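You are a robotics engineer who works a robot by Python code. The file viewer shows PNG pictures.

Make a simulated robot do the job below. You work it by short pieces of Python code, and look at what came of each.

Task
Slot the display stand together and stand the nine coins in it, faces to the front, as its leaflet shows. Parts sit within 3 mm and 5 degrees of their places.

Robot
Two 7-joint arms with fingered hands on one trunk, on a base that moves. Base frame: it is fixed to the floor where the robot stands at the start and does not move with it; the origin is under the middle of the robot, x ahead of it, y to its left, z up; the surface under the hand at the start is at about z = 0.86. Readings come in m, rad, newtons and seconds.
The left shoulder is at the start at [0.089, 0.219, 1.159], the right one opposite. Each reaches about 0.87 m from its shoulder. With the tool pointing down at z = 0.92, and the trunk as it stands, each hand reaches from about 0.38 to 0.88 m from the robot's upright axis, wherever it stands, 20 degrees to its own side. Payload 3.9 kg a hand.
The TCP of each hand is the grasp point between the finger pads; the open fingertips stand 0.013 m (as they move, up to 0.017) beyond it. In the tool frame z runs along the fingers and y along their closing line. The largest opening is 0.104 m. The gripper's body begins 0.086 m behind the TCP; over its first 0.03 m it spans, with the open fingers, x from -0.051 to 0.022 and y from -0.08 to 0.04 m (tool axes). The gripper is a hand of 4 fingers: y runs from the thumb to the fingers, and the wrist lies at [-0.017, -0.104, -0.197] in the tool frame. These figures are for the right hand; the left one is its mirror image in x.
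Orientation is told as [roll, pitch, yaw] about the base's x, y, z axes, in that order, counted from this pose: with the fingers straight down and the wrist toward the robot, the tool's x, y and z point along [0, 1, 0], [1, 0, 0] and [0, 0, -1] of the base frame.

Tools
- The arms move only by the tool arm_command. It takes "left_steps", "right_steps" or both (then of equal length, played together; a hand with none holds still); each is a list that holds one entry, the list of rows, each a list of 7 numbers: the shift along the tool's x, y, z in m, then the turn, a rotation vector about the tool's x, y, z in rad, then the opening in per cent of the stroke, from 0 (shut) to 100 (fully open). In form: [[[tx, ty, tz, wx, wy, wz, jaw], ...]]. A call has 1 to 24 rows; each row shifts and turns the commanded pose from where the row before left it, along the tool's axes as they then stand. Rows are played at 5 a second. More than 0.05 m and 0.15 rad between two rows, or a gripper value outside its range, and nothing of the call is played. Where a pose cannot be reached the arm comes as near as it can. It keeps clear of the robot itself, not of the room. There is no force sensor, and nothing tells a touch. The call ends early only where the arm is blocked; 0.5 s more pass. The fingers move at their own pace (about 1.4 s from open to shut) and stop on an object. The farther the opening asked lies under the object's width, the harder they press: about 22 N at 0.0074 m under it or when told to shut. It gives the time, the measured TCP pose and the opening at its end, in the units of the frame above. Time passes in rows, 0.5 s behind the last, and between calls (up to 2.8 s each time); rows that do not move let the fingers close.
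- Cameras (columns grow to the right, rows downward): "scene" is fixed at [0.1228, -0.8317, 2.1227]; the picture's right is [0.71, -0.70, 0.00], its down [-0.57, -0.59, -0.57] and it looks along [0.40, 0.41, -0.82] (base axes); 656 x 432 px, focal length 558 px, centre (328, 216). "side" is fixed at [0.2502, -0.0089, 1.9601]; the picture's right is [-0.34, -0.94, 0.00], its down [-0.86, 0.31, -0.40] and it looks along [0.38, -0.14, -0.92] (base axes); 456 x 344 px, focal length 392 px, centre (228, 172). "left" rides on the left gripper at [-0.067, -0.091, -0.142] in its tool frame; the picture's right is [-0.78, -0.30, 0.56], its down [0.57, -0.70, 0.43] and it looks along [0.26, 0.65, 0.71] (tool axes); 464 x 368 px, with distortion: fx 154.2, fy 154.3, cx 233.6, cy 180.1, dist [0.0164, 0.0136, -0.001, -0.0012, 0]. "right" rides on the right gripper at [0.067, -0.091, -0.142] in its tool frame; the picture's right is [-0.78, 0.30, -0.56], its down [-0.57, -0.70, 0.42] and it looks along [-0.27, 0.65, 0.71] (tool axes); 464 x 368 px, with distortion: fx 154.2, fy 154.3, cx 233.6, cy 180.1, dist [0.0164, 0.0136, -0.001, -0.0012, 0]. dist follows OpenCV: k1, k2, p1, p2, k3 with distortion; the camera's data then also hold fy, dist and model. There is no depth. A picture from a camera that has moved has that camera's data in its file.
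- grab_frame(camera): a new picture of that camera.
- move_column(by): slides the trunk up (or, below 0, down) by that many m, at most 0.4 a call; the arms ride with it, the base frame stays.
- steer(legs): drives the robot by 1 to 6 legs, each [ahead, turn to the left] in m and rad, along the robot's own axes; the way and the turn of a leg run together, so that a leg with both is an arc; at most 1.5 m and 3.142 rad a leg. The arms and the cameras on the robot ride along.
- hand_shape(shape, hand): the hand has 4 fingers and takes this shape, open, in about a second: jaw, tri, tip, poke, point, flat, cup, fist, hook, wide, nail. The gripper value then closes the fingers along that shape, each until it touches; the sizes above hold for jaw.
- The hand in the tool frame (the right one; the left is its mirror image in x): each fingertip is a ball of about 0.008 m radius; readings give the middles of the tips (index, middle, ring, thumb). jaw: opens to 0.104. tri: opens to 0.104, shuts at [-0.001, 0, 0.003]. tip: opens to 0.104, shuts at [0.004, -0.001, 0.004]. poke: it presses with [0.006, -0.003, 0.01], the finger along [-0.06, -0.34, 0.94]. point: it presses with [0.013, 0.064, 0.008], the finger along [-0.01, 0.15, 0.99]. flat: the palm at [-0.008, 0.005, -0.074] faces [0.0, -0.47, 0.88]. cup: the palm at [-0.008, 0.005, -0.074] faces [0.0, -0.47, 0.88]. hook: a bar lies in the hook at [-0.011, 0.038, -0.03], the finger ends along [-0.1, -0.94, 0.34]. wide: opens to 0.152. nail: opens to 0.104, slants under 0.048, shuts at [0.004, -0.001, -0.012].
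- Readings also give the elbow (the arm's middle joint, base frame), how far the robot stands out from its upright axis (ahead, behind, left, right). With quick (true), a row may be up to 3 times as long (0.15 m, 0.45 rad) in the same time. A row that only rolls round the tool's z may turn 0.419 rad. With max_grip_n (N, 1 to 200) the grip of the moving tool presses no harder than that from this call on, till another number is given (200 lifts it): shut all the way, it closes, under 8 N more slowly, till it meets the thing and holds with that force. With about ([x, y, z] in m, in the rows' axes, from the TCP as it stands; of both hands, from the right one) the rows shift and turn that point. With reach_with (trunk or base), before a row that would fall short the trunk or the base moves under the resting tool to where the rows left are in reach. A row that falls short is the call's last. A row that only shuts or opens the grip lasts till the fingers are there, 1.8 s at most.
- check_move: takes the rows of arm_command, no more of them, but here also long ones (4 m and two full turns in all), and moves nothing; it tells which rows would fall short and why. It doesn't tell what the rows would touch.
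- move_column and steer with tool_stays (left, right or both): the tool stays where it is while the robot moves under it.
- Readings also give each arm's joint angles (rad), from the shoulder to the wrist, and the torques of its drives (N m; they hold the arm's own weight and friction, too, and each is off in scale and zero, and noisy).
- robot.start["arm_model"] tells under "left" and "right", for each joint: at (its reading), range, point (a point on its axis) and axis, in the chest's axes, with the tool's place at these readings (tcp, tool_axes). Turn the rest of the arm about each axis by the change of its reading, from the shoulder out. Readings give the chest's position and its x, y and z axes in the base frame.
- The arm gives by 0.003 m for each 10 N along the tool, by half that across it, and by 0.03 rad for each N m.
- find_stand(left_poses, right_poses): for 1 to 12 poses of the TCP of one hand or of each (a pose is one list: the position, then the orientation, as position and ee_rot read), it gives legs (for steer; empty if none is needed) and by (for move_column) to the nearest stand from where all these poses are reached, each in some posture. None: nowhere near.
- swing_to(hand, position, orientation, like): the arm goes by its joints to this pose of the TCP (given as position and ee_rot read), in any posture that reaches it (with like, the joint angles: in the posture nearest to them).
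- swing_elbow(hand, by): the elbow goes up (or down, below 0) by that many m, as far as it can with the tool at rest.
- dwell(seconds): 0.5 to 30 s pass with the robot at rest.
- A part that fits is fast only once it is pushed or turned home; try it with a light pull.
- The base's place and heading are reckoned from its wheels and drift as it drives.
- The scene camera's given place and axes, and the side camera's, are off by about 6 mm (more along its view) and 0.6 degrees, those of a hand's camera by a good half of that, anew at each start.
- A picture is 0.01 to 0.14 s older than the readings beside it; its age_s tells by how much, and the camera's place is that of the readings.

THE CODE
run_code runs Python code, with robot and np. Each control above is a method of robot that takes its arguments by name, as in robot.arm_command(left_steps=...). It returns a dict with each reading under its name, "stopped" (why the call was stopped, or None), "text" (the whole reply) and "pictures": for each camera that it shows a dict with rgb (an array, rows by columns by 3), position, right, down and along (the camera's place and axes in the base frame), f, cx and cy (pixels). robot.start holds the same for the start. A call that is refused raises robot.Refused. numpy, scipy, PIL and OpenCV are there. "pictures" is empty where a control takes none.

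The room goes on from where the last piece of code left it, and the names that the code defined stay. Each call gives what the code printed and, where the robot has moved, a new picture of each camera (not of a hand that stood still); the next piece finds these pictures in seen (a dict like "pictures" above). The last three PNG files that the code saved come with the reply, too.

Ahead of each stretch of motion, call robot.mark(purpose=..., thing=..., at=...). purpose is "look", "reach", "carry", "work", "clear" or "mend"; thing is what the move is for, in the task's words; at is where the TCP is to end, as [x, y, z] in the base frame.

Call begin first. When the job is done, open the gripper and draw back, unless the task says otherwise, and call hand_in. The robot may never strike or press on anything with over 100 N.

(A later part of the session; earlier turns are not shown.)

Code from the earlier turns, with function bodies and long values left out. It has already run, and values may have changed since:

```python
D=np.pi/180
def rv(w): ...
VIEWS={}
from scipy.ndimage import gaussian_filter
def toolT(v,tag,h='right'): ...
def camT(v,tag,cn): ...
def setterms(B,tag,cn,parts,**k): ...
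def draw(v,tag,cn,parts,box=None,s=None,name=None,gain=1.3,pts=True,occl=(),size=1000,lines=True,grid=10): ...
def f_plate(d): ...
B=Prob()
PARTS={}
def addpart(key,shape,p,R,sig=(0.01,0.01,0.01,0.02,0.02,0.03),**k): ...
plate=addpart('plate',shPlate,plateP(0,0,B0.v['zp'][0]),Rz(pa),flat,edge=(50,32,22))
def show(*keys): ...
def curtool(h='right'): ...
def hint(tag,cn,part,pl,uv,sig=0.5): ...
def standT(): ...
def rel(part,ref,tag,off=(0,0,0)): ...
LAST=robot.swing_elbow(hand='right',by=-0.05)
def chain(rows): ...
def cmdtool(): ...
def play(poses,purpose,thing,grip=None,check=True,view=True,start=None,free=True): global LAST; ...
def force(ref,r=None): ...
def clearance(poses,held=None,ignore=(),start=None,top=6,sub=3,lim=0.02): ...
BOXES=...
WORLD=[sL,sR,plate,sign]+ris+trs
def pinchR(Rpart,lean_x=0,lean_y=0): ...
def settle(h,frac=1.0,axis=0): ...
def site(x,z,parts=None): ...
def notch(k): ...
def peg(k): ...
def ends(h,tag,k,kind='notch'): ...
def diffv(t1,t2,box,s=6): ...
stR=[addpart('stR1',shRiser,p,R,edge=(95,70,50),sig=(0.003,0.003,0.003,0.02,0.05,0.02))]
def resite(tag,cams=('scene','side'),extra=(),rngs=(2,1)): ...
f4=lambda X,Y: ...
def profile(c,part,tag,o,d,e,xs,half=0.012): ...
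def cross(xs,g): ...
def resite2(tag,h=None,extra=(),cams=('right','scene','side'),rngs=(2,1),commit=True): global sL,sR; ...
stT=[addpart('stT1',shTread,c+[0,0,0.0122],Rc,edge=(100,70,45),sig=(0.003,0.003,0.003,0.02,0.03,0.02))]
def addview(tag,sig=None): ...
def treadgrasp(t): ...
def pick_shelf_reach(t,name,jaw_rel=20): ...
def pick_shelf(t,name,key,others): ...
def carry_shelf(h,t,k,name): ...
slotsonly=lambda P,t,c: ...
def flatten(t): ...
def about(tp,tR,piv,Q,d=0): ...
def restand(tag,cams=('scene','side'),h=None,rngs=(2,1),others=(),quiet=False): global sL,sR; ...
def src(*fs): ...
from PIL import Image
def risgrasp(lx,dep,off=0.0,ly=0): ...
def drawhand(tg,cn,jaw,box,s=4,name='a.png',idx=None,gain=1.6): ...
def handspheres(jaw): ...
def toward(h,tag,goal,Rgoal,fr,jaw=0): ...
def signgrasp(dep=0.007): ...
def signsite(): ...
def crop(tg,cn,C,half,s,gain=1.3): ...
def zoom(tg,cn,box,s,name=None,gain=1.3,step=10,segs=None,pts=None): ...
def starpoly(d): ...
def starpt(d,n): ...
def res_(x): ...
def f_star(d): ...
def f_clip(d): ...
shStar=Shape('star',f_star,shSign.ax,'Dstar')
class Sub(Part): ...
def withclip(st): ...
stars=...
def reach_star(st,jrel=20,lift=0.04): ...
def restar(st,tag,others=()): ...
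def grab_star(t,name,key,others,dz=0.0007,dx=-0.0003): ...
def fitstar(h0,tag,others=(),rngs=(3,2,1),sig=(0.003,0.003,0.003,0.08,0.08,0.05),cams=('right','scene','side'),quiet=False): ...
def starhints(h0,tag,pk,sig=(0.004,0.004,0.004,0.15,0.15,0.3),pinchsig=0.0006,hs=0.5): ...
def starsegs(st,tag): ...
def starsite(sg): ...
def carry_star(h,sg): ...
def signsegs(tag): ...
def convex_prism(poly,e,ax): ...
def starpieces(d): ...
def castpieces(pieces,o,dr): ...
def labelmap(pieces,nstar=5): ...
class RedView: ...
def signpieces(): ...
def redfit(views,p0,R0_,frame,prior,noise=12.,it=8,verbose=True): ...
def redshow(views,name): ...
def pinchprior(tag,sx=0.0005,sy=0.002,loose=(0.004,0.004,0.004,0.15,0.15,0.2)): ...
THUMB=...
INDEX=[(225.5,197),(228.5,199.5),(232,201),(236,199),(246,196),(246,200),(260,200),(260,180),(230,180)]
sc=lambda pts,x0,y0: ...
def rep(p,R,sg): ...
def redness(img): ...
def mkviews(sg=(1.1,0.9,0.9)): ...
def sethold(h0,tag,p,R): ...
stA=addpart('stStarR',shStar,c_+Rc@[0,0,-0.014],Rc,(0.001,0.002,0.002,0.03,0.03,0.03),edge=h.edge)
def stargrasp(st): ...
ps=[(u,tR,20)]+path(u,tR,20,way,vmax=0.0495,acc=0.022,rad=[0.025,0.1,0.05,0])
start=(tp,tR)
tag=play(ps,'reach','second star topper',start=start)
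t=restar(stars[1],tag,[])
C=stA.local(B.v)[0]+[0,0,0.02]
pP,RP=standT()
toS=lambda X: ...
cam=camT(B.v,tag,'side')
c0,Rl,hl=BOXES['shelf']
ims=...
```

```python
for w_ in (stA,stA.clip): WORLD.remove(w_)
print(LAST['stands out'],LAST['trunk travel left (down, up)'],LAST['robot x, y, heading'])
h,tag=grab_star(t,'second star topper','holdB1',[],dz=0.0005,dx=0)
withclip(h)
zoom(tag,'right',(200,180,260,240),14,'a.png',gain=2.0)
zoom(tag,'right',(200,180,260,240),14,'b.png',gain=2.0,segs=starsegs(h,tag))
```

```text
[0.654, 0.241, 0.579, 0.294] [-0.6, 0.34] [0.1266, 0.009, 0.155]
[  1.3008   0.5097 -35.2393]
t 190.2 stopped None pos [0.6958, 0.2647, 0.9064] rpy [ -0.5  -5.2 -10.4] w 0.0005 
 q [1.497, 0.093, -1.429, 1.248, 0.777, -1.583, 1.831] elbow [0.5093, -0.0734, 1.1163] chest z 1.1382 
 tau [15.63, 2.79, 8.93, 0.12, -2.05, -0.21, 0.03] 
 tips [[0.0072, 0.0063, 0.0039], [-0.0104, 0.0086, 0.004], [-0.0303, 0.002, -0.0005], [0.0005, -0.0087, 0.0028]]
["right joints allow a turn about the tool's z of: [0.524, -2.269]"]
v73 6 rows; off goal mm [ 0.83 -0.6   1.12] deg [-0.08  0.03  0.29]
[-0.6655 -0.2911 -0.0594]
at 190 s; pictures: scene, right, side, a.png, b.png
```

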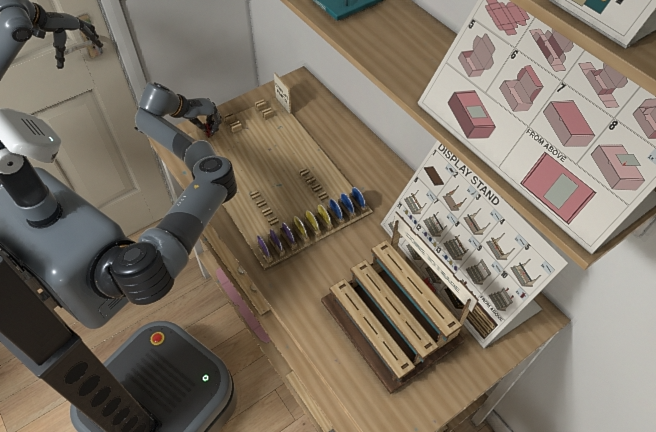

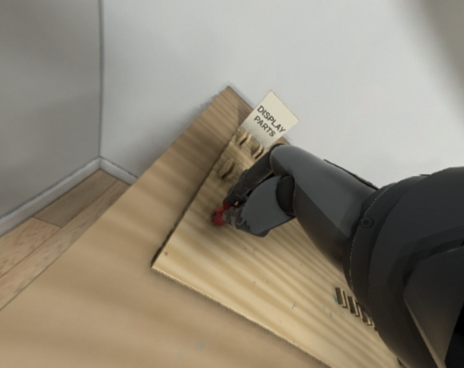

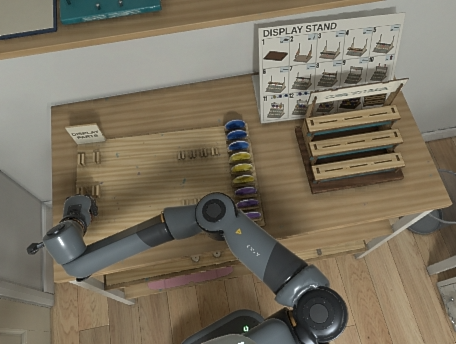

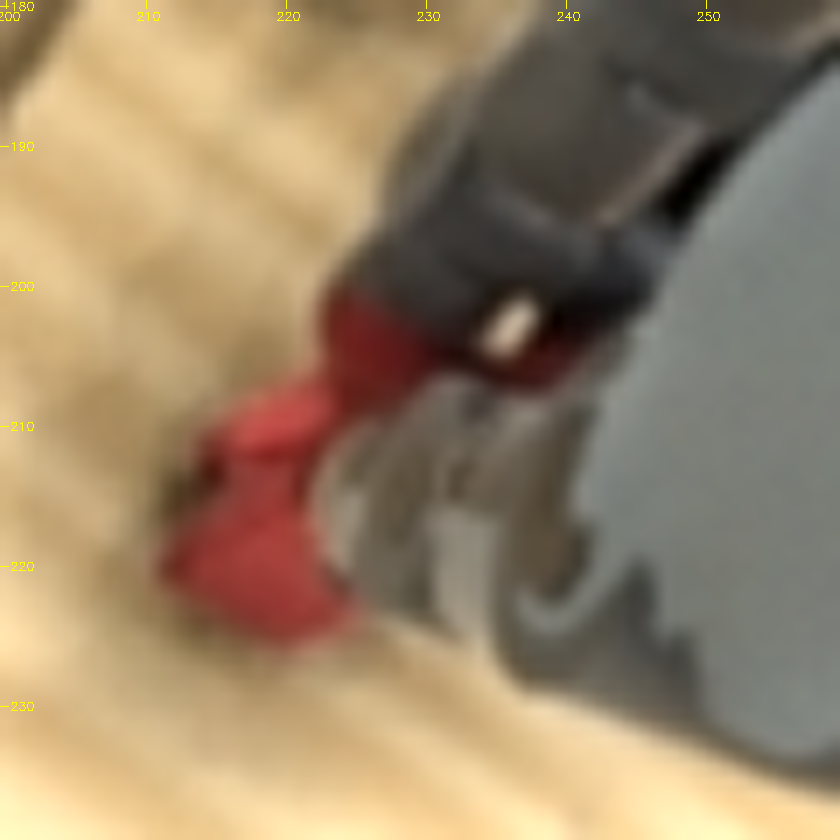

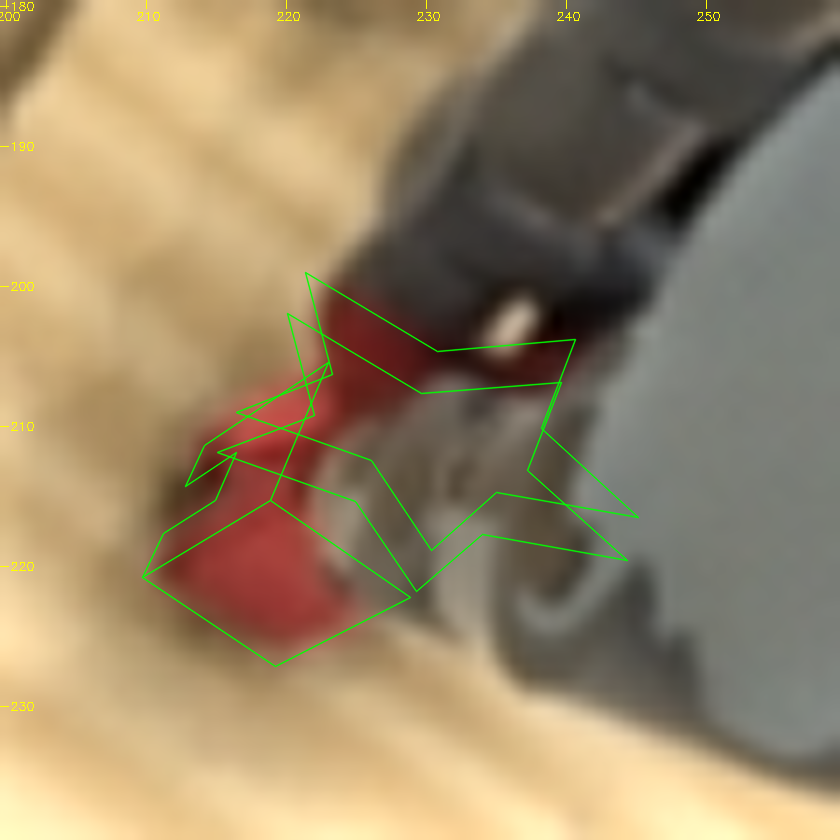

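```python
h=starhints(h,tag,{'cb -+':(210.8,220.2),'cb --':(220.3,226.5),'armR -':(222,202),'top +':(242.5,203.3)},sig=(0.002,0.002,0.002,0.05,0.05,0.1))
for w_ in (stars[1],stars[1].clip): WORLD.remove(w_)
ps,start=carry_star(h,-1)
```

```text
hold [ 0.  -3.7 38.9] [2.1 5.1 0.8] tips in star [[6.9, 8.3, 35.5], [8.9, -9.3, 36.2], [1.6, -28.9, 40.8], [-8.2, 1.8, 35.5]]
{'cb -+': [-0.0, 0.2], 'cb --': [-0.0, -0.1], 'armR -': [-0.2, -0.0], 'top +': [0.0, 0.1]}
[ 0.7187 -0.6131  1.1422] [ -2.0182  -5.112  -10.644 ]
23
clear: load-tray 8.1@0.0; load-stS@v72 10.9@22.0; load-table 14.8@0.0
at 190 s; pictures: none, as the robot has not moved
```

```python
tag=play(ps,'carry','second star topper',start=start)
restand(tag,('right','scene','side'),None,quiet=True)
show('d_'+tag+'right'); print(rel(stR[-1],plate,tag)); rep(*h.local(B.v),-1)
zoom(tag,'right',(190,175,265,250),12,'a.png',gain=1.2,segs=starsegs(h,tag)+signsegs(tag))
zoom(tag,'right',(190,175,265,250),12,'b.png',gain=1.2)
uv=camT(B.v,tag,'right').proj(pP+RP@[0.128,0.017,-0.005]).astype(int); print(uv)
zoom(tag,'right',(uv[0]-35,uv[1]-35,uv[0]+35,uv[1]+35),13,'c.png',gain=2.0)
```

```text
t 195.3 stopped None pos [0.7198, -0.6148, 1.1419] rpy [ -2.2  -4.8 -10.5] w 0.0001 
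 q [1.072, 2.0, -1.019, 1.349, 1.841, -1.005, 0.04] elbow [0.2794, -0.4647, 1.2613] chest z 1.1479 
 tau [7.13, 7.62, 9.96, -3.07, -1.27, 0.65, 0.11] 
 tips [[0.0072, 0.0063, 0.0039], [-0.0104, 0.0086, 0.004], [-0.0287, 0.0006, -0.0002], [0.0007, -0.0084, 0.0019]]
["right joints allow a turn about the tool's z of: [2.094, -0.698]"]
v74 23 rows; off goal mm [ 1.23 -0.96  0.58] deg [0.1  0.32 0.08]
   sideL at [  0.71 119.96   0.81] [ 0.12 -0.01  0.02]
   sideR at [  -0.04 -119.9     0.51] [-0.17  0.04 -0.14]
d_v74right [ 0.55 -0.21  0.57 -0.16  0.19 -0.59] sd [0.18 0.15 0.19 0.81 0.89 0.52]
(array([ 88.0184,   0.1481, 214.4389]), array([ 0.0053, -0.1025, -0.0772]))
   hold [ 0.  -3.7 38.9] [2.1 5.1 0.8]  in notch frame [ 0.87 -0.3  11.  ] [0.  0.4 0.1]
[139 214]
at 195 s; pictures: scene, right, side, a.png, b.png, c.png
```

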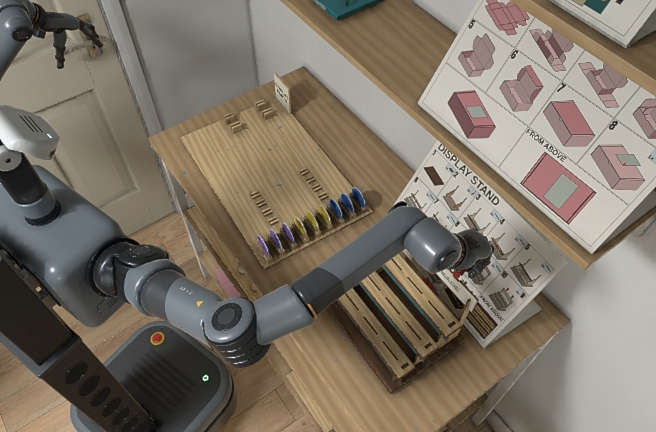

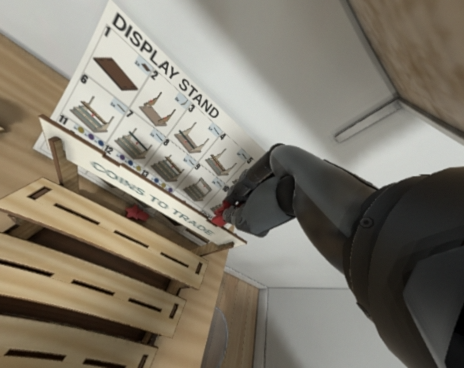

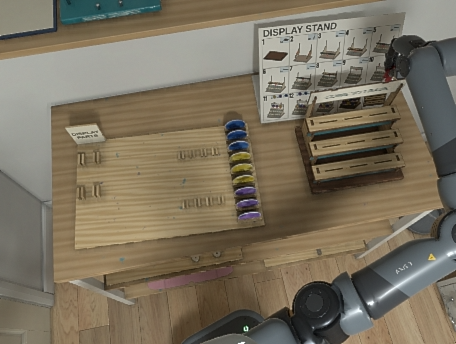

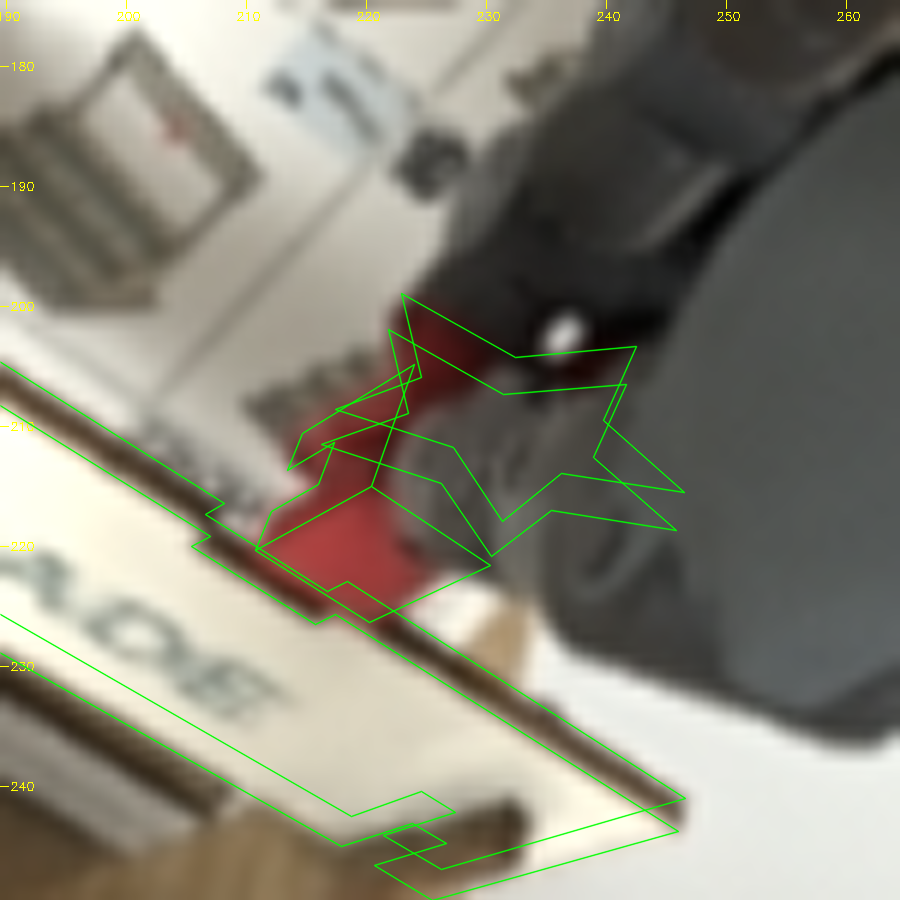

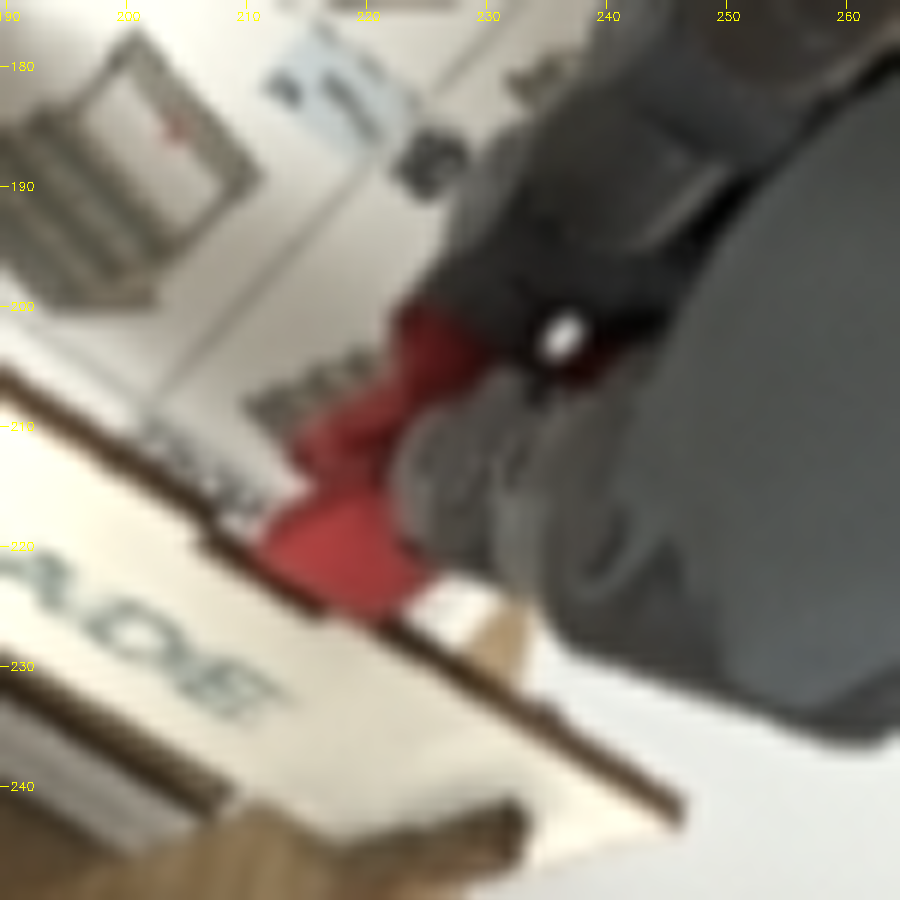

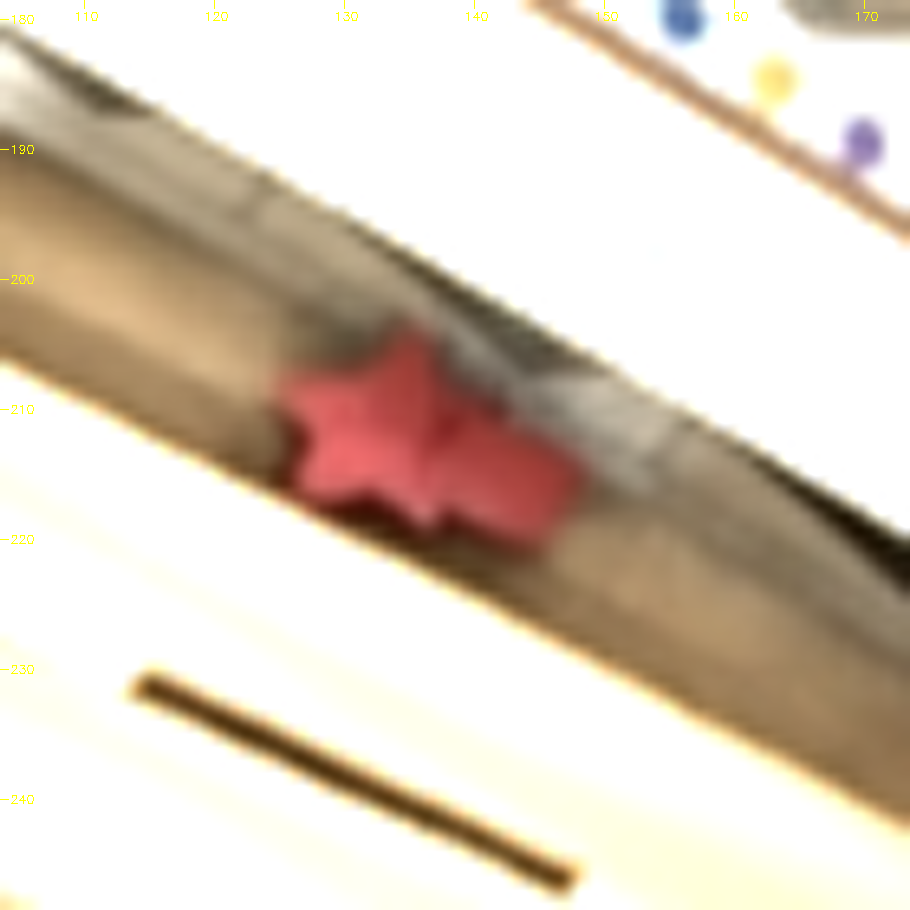

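```python
occ=[(signpieces(),*stR[-1].local(B.v))]
C=h.T(B.v,tag)[0]; C69=PARTS['holdA1@v68'].T(B.v,'v69')[0]
sh={cn:camT(B.v,tag,cn).proj(C)-camT(B.v,'v69',cn).proj(C69) for cn in ('scene','side')}; print(sh)
Image.fromarray(np.hstack([zoom(tag,'scene',(440,258,476,294),14,gain=1.2,segs=starsegs(h,tag)),zoom(tag,'side',(372,58,408,94),14,gain=1.2,segs=starsegs(h,tag))])).save('b.png')
TH2=[(a-0.2,b+0.7) for a,b in THUMB]; IN2=[(a-0.3,b+1.2) for a,b in INDEX]
Vr=RedView(tag,'right',(204,192,244,232),[TH2,IN2],occl=occ,sig=1.25,SS=4)
Vd=RedView(tag,'side',(379,64,401,86),[np.array(sc([(365,280),(375,240),(410,210),(400,200),(310,200),(300,100),(600,100),(600,300),(430,310),(390,305)],365,56))+sh['side']],occl=occ,SS=6,sig=1.1)
Vs=RedView(tag,'scene',(448,268,468,288),[np.array(sc([(150,335),(230,330),(300,305),(480,305),(480,200),(150,200)],436,252))+[0,-2.0]],occl=occ,SS=6,sig=1.1)
fr=toolT(B.v,tag); p0,R0_=h.local(B.v)
p,R=redfit([Vr],p0,R0_,fr,pinchprior(tag),noise=8,it=5); rep(p,R,-1)
p,R=redfit([Vr,Vs,Vd],p,R,fr,pinchprior(tag),noise=8,it=4); rep(p,R,-1)
redshow([Vr,Vs,Vd],'a.png')
```

```text
{'scene': array([-0.1503, -0.3799]), 'side': array([-0.5993,  0.0036])}
it 4 cost 123.5 dx [ 0.39  0.18 -1.32] [1.7 1.6 2.4] sd [0.37 0.32 0.66 0.41 0.56 0.88]
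   hold [ 0.8 -3.9 40.2] [3.9 6.6 3.2]  in notch frame [0.69 0.46 9.7 ] [1.7 2.  2.5]
it 2 cost 224.7 dx [-0.59  0.47  0.75] [ 0.  -0.2 -0.1] sd [0.24 0.19 0.38 0.38 0.53 0.81]
   hold [ 1.2 -4.4 39.3] [3.9 6.5 3.1]  in notch frame [ 0.16  0.9  10.49] [1.8 1.8 2.4]
at 195 s; pictures: b.png, a.png
```

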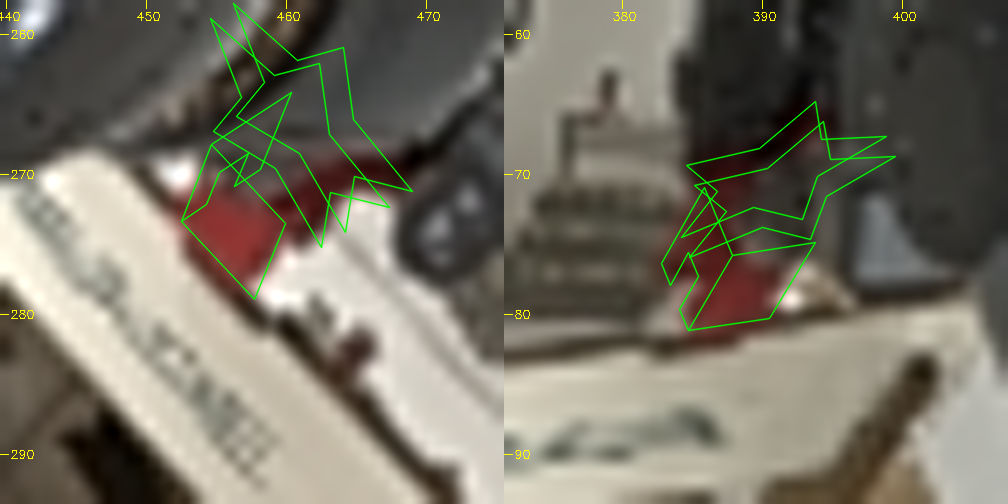

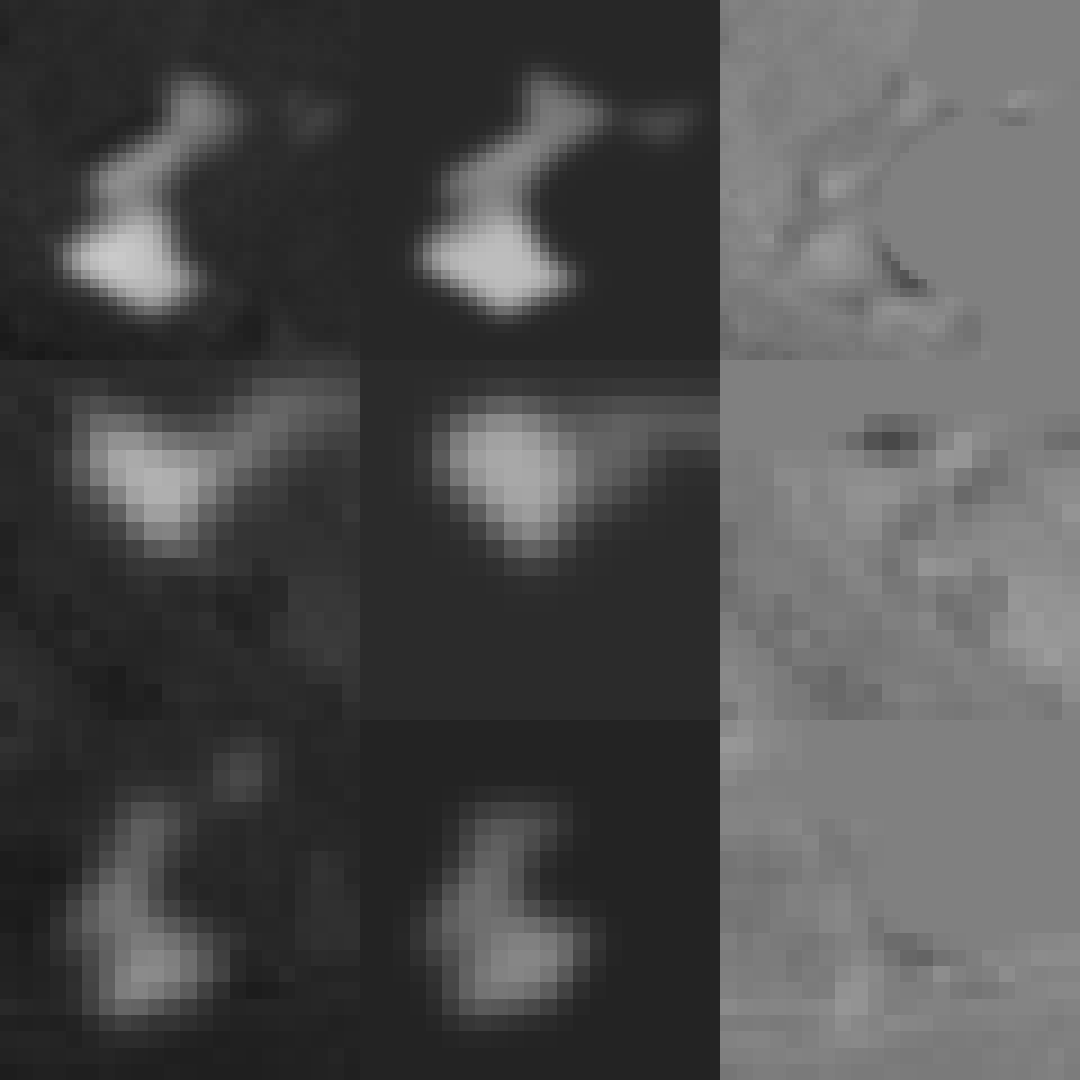

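```python
h=sethold(h,tag,(p+np.array([0.0008,-0.0039,0.0402]))/2,R)
c_,Rc=starsite(-1); rep(*h.local(B.v),-1)
ps=toward(h,tag,c_+Rc@[0.0001,0.0003,-0.007],Rc@rv(np.array([0.7,0.7,0.5])*D),[(1,0.3),(1,0.6),(1,0.82),(1,1)])
ref=LAST
tag=play(ps,'carry','second star topper',free=False)
restand(tag,('right','scene','side'),None,quiet=True)
print(rel(stR[-1],plate,tag),force(ref)); rep(*h.local(B.v),-1)
zoom(tag,'right',(190,175,265,250),12,'a.png',gain=1.2,segs=starsegs(h,tag)+signsegs(tag))
zoom(tag,'right',(190,175,265,250),12,'b.png',gain=1.2)
```

```text
hold [ 1.  -4.2 39.8] [3.9 6.5 3.1]  in notch frame [ 0.45  0.66 10.07] [1.8 1.8 2.4]
t 196.5 stopped None pos [0.7193, -0.6138, 1.1257] rpy [ -3.1  -6.  -12.5] w 0.0001 
 q [1.031, 2.044, -1.058, 1.436, 1.813, -0.904, 0.122] elbow [0.2693, -0.4634, 1.2684] chest z 1.1479 
 tau [7.3, 8.17, 10.51, -3.65, -1.24, 0.64, 0.03] 
 tips [[0.0072, 0.0063, 0.0039], [-0.0104, 0.0086, 0.004], [-0.0287, 0.0006, -0.0002], [0.0007, -0.0084, 0.0019]]
["right joints allow a turn about the tool's z of: [2.269, -0.873]"]
v75 4 rows; off goal mm [-0.09  0.4   0.4 ] deg [ 0.09 -0.02 -0.21]
   sideL at [  0.95 119.72   0.51] [-0.07 -0.05  0.05]
   sideR at [  -0.18 -119.9     0.54] [-0.16  0.07 -0.1 ]
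(array([ 88.1962,   0.0698, 214.2279]), array([-0.1422, -0.0867, -0.1946])) [-0.869   0.2485  1.1319]
   hold [ 1.  -4.2 39.8] [3.9 6.5 3.1]  in notch frame [ 0.43  0.14 -6.41] [1.1 0.5 0.5]
at 196 s; pictures: scene, right, side, a.png, b.png
```

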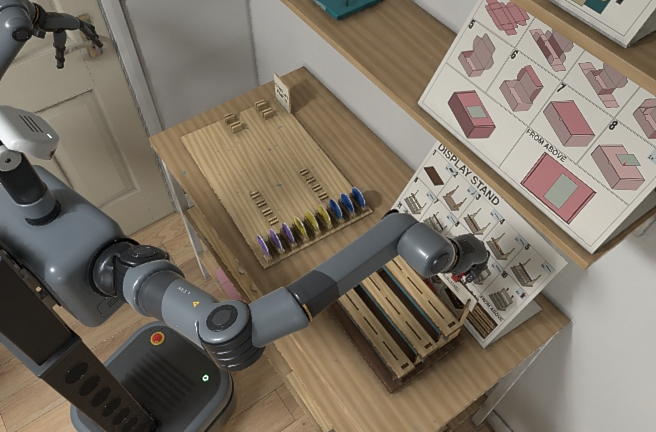

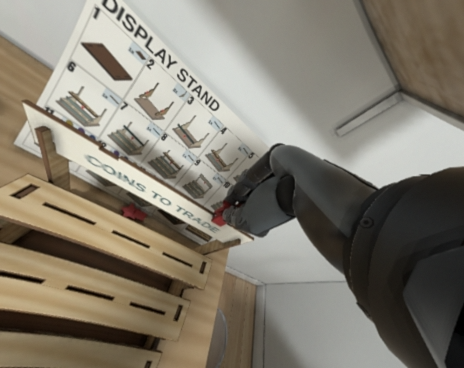

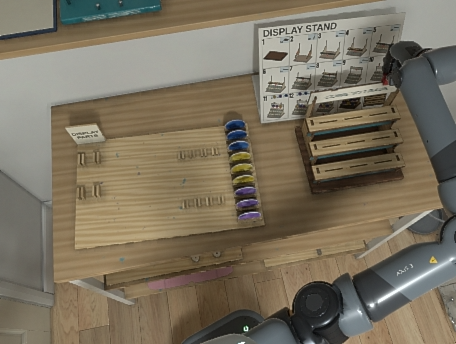

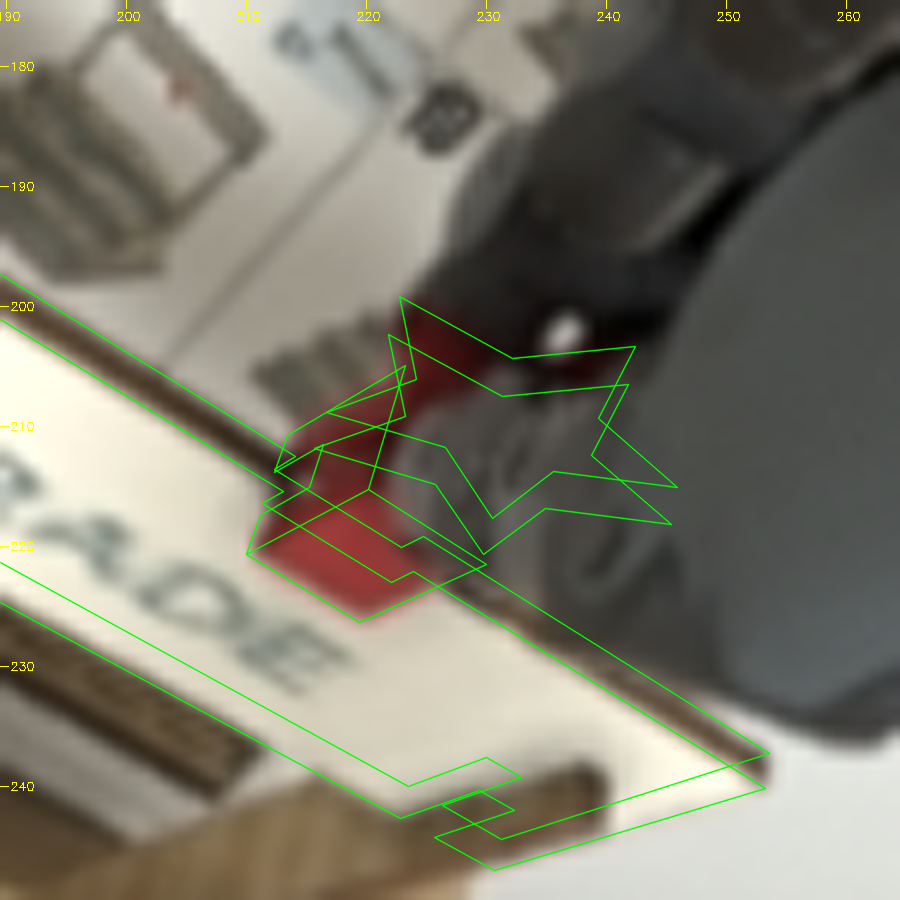

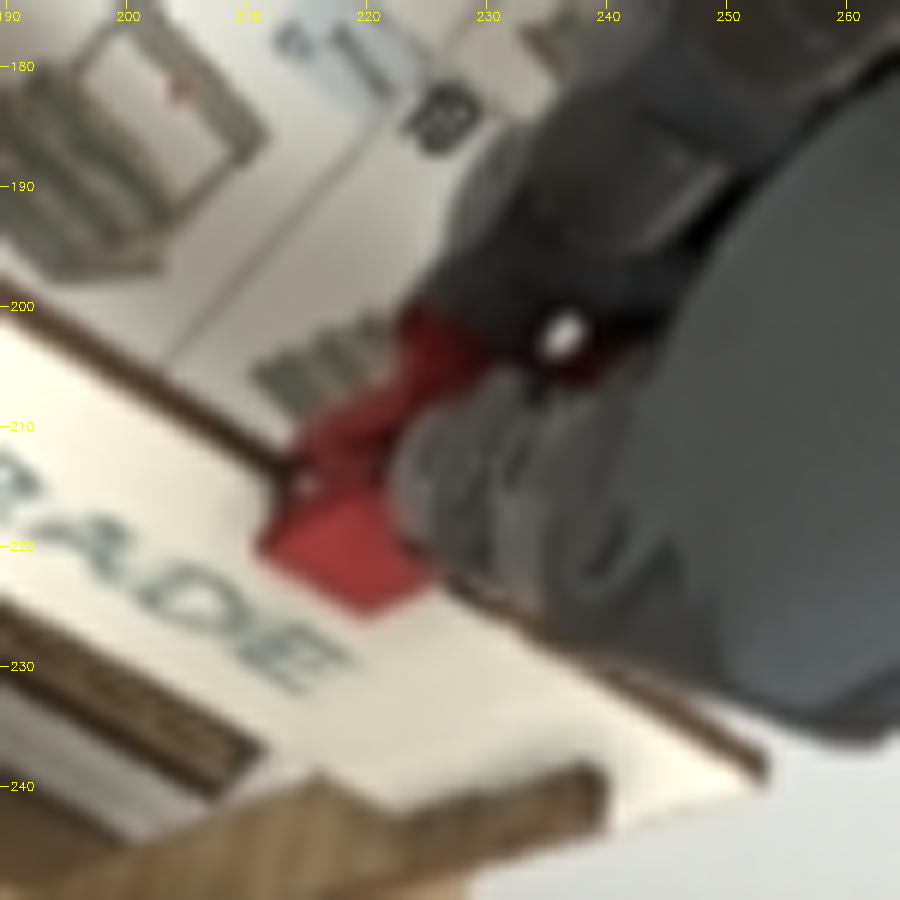

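```python
tp,tR=curtool(); c_,Rc=starsite(-1)
ps=[(tp+Rc@[-0.0002,0.0001,-z_],tR,0) for z_ in (0.003,0.006,0.0088)]
ref=LAST
tag=play(ps,'carry','second star topper',free=False)
restand(tag,('right','scene','side'),None,quiet=True)
print(rel(stR[-1],plate,tag),force(ref)); rep(*h.local(B.v),-1)
zoom(tag,'right',(190,175,265,250),12,'a.png',gain=1.2,segs=starsegs(h,tag)+signsegs(tag))
zoom(tag,'right',(190,175,265,250),12,'b.png',gain=1.2)
```

```text
t 197.4 stopped None pos [0.7189, -0.6135, 1.117] rpy [ -3.1  -6.1 -12.5] w 0.0001 
 q [1.019, 2.051, -1.075, 1.452, 1.82, -0.873, 0.127] elbow [0.2696, -0.4623, 1.2657] chest z 1.1479 
 tau [6.52, 7.61, 9.93, -3.73, -1.03, 0.42, 0.0] 
 tips [[0.0072, 0.0063, 0.0039], [-0.0104, 0.0086, 0.004], [-0.0287, 0.0006, -0.0002], [0.0007, -0.0084, 0.0019]]
["right joints allow a turn about the tool's z of: [2.269, -0.873]"]
v76 3 rows; off goal mm [-0.34  0.49 -0.33] deg [-0.15  0.16 -0.03]
   sideL at [  1.01 119.75   0.5 ] [ 0.   -0.09  0.07]
   sideR at [  -0.28 -119.9     0.51] [-0.17  0.07 -0.1 ]
(array([ 88.0613,  -0.2743, 214.3326]), array([-0.1004, -0.2001, -0.1988])) [-0.2312  0.265  -1.4804]
   hold [ 1.  -4.2 39.8] [3.9 6.5 3.1]  in notch frame [  0.3    0.27 -15.4 ] [1.  0.7 0.5]
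at 197 s; pictures: scene, right, side, a.png, b.png
```

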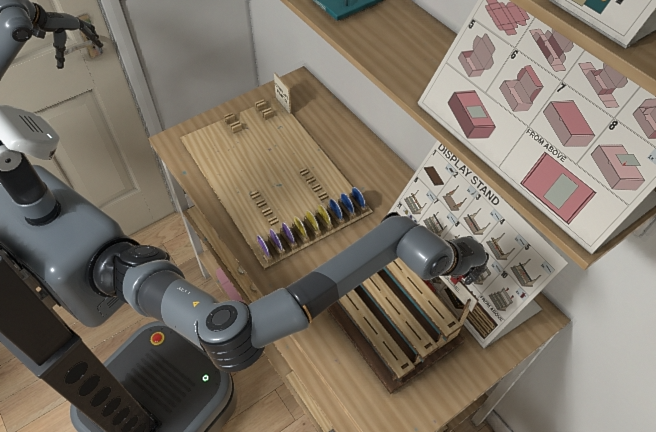

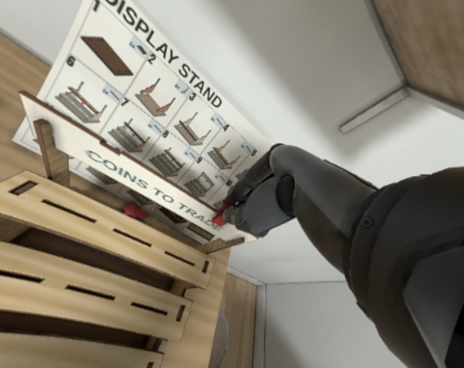

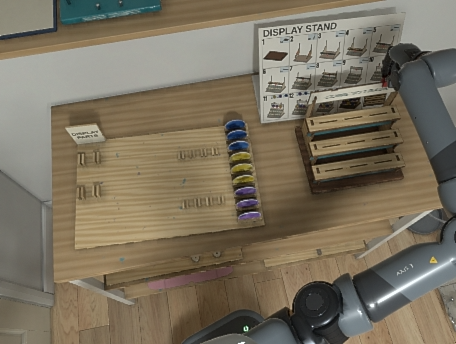

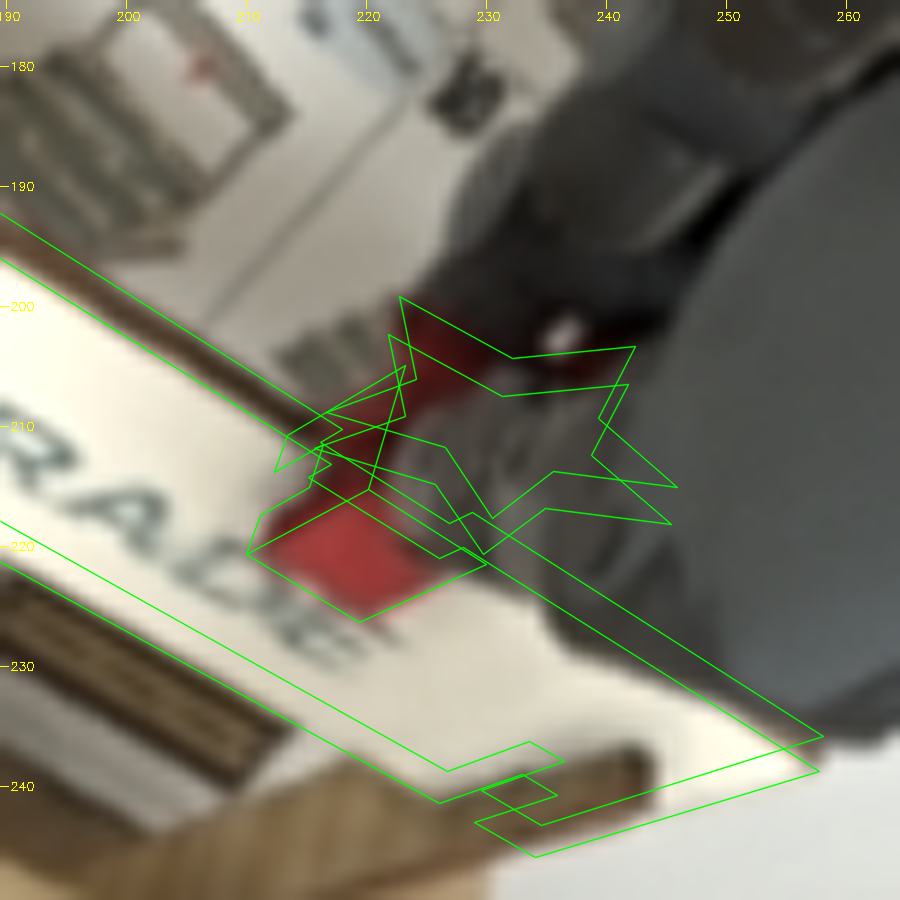

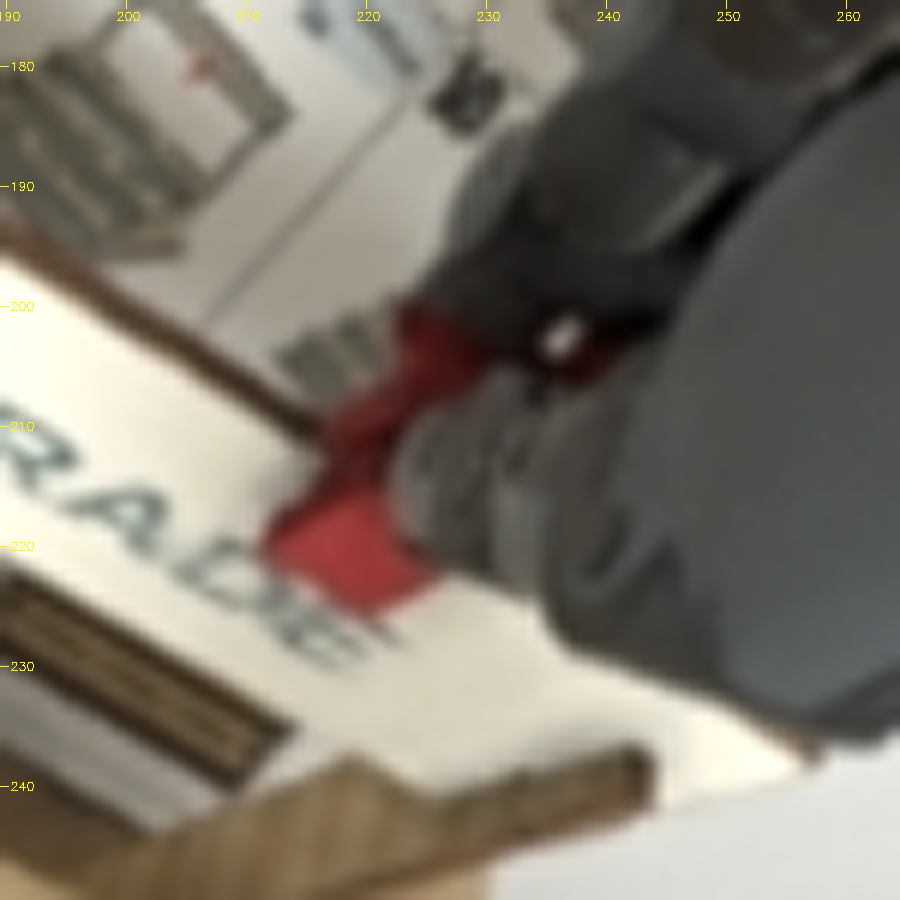

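```python
tp,tR=cmdtool()
tag=play([(tp,tR,30)],'clear','second star topper',start=(tp,tR),free=False)
restand(tag,('right','scene','side'),None,quiet=True)
c_,Rc=starsite(-1); stB=addpart('stStarR2',shStar,c_+Rc@[0,0,-0.0138],Rc,(0.001,0.002,0.002,0.05,0.05,0.05),edge=h.edge); withclip(stB)
zoom(tag,'right',(190,175,265,250),12,'a.png',gain=1.2,segs=starsegs(stB,tag)+signsegs(tag))
zoom(tag,'right',(190,175,265,250),12,'b.png',gain=1.2)
```

```text
t 198.8 stopped None pos [0.7169, -0.614, 1.1155] rpy [ -3.1  -6.  -12.5] w 0.0313 
 q [1.018, 2.051, -1.075, 1.454, 1.82, -0.874, 0.126] elbow [0.2696, -0.4623, 1.2657] chest z 1.1479 
 tau [7.11, 7.66, 10.57, -4.15, -1.22, 0.59, 0.07] 
 tips [[0.0087, 0.0233, 0.0041], [-0.011, 0.0237, 0.0041], [-0.0315, 0.0229, 0.0004], [0.0, -0.0241, 0.0034]]
["right joints allow a turn about the tool's z of: [2.269, -0.873]"]
v77 1 rows; off goal mm [ 0.14 -0.07 -0.31] deg [ 0.2   0.27 -0.06]
   sideL at [  1.01 119.69   0.51] [-0.05 -0.06  0.09]
   sideR at [  -0.3  -119.97    0.46] [-0.24  0.06 -0.09]
at 199 s; pictures: scene, right, side, a.png, b.png
```

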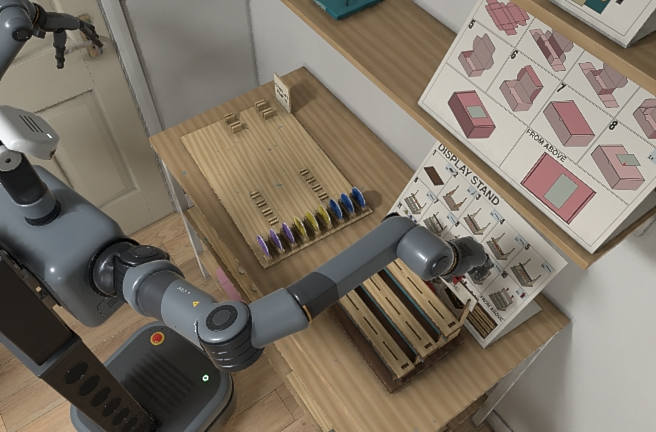

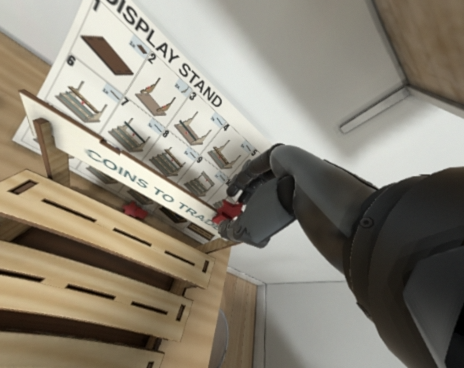

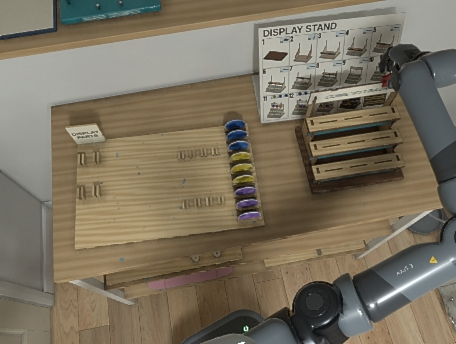

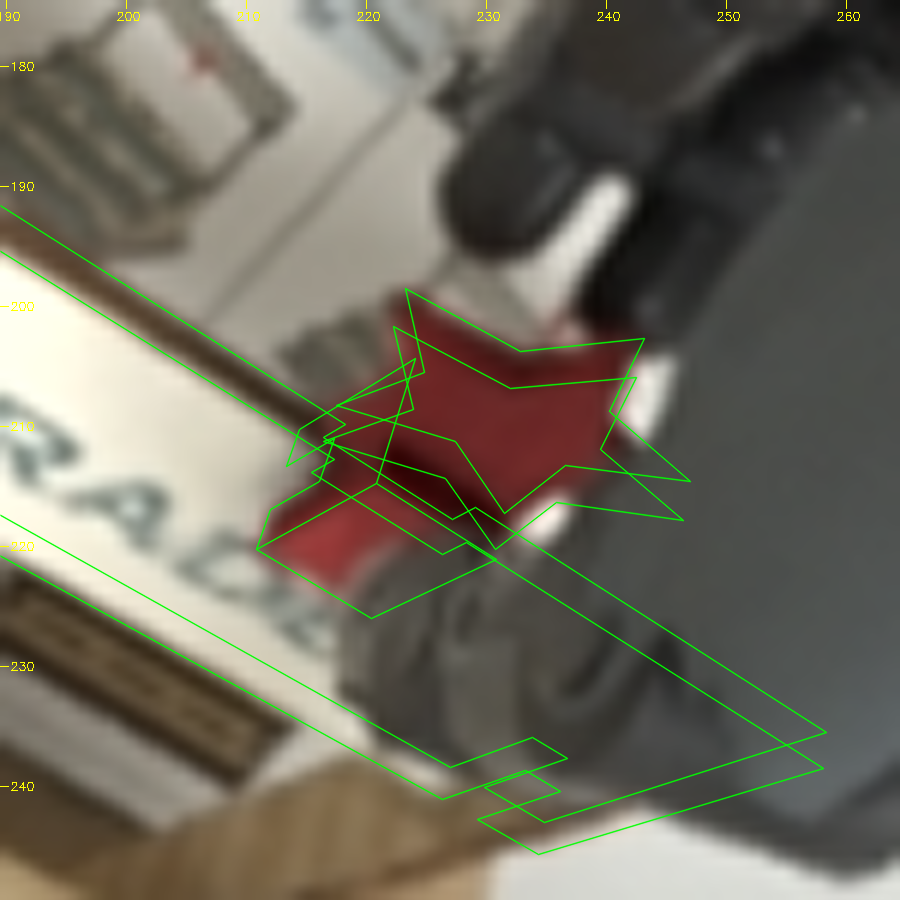

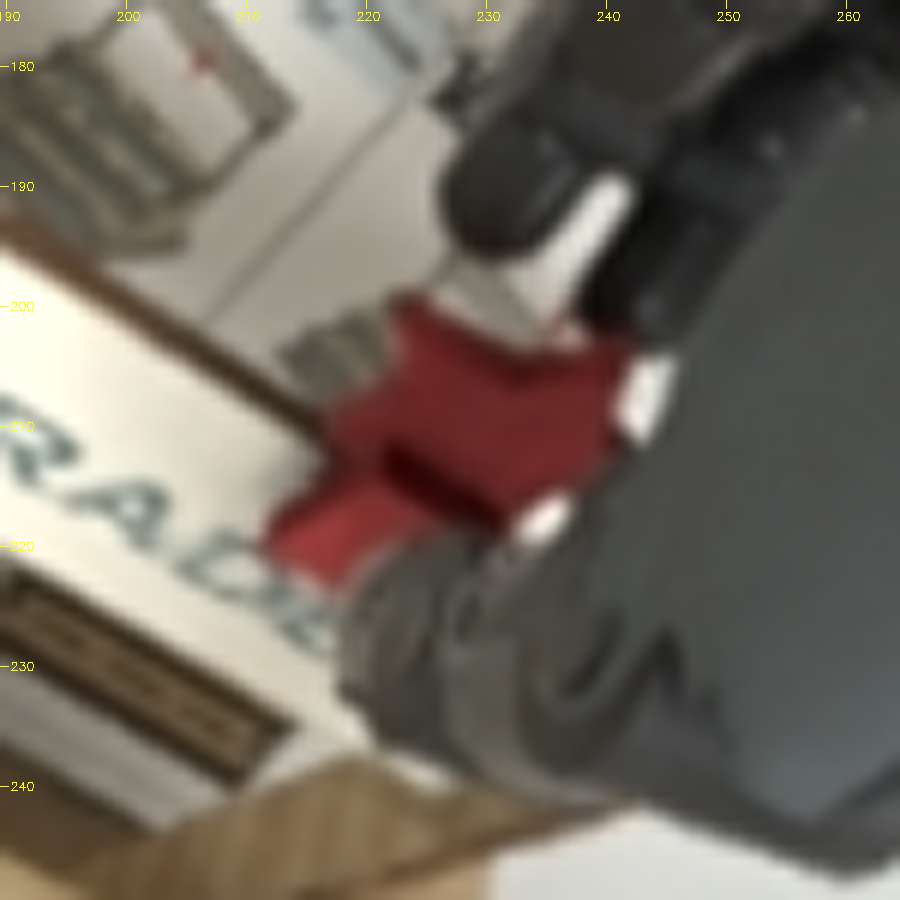

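```python
WORLD.extend([stB,stB.clip])
pP,RP=standT()
Rl0=RP@np.array([[0,0,1.],[1,0,0],[0,1,0]]).T   # x_star up, y_star back, z_star left
print(np.linalg.det(Rl0))
fs=addpart('fallen',shStar,pP+RP@[0.128,-0.008,-0.008],Rl0,(0.01,0.01,0.004,0.2,0.05,0.05),edge=(170,55,60)); withclip(fs)
for n,uv in {'top +':(125,208),'armR +':(135,203),'armL +':(127,216.5),'legL +':(136.7,219),'cb ++':(149,215),'cb +-':(144.8,220.7)}.items(): hint('v74','right',fs,starpt(B.v['Dstar'],n),np.array(uv),0.5)
for n,uv in {'armR +':(427.3,277.3),'cb ++':(435.3,289.5),'ct ++':(430.8,283)}.items(): hint('v72','scene',fs,starpt(B.v['Dstar'],n),np.array(uv),0.5)
B.solve(free=['fallen']); show('fallen'); print(rel(fs,plate,tag))
for rng in (2,1):
    for tg in ('v74','v75','v76','v77'): setterms(B,tg,'right',[fs,fs.clip],rng=rng,step=3,occl=[stT[2],stR[-1],plate])
    setterms(B,'v72','scene',[fs,fs.clip],rng=rng,step=2,occl=[stT[2],stR[-1],plate])
    B.solve(free=['fallen'])
show('fallen'); p,R=fs.local(B.v); print((toS(p)*1000).round(1),(RP.T@R).round(3))
for n in ('top +','armR +','armL +','legL +','legR +','cb ++','cb +-'): print(n,(toS(p+R@starpt(B.v['Dstar'],n))*1000).round(1))
c0,Rl,hl=BOXES['leaflet']; foot=[c0+Rl@[a*hl[0],-hl[1],0] for a in np.linspace(-1,1,20)]
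pe=[pP+RP@[0.107,y,0] for y in np.linspace(-0.14,0.14,20)]
zoom('v76','right',(70,150,230,270),6,'a.png',gain=2.0,segs=starsegs(fs,'v76')+[foot,pe])
zoom('v72','scene',(400,250,470,320),13,'b.png',gain=2.2,segs=starsegs(fs,'v72')+[foot,pe])
```

```text
0.9999999999999997
fallen [ 770.6 -553.4  867.2] rot [1.69 1.31 1.11] sd [1.31 0.46 2.54] [1.27 2.31 2.53]
(array([128.9967,  -1.1916, -10.5365]), array([-67.6007, -68.2957, -67.8355]))
fallen [ 772.2 -554.2  867.4] rot [ 1.88 -0.69  3.63] sd [0.64 0.21 1.58] [0.74 1.63 0.93]
[130.7  -1.7 -10.3] [[ 0.063  0.997 -0.033]
 [ 0.013  0.032  0.999]
 [ 0.998 -0.064 -0.011]]
top + [129.1  50.2  -8.6]
armR + [148.6  37.   -9.7]
armL + [110.6  35.7  -7.2]
legL + [118.6  13.6  -7.5]
legR + [142.1  14.4  -8.9]
cb ++ [139.2  -1.4  -3. ]
cb +- [123.2  -1.9  -2. ]
at 199 s; pictures: a.png, b.png
```

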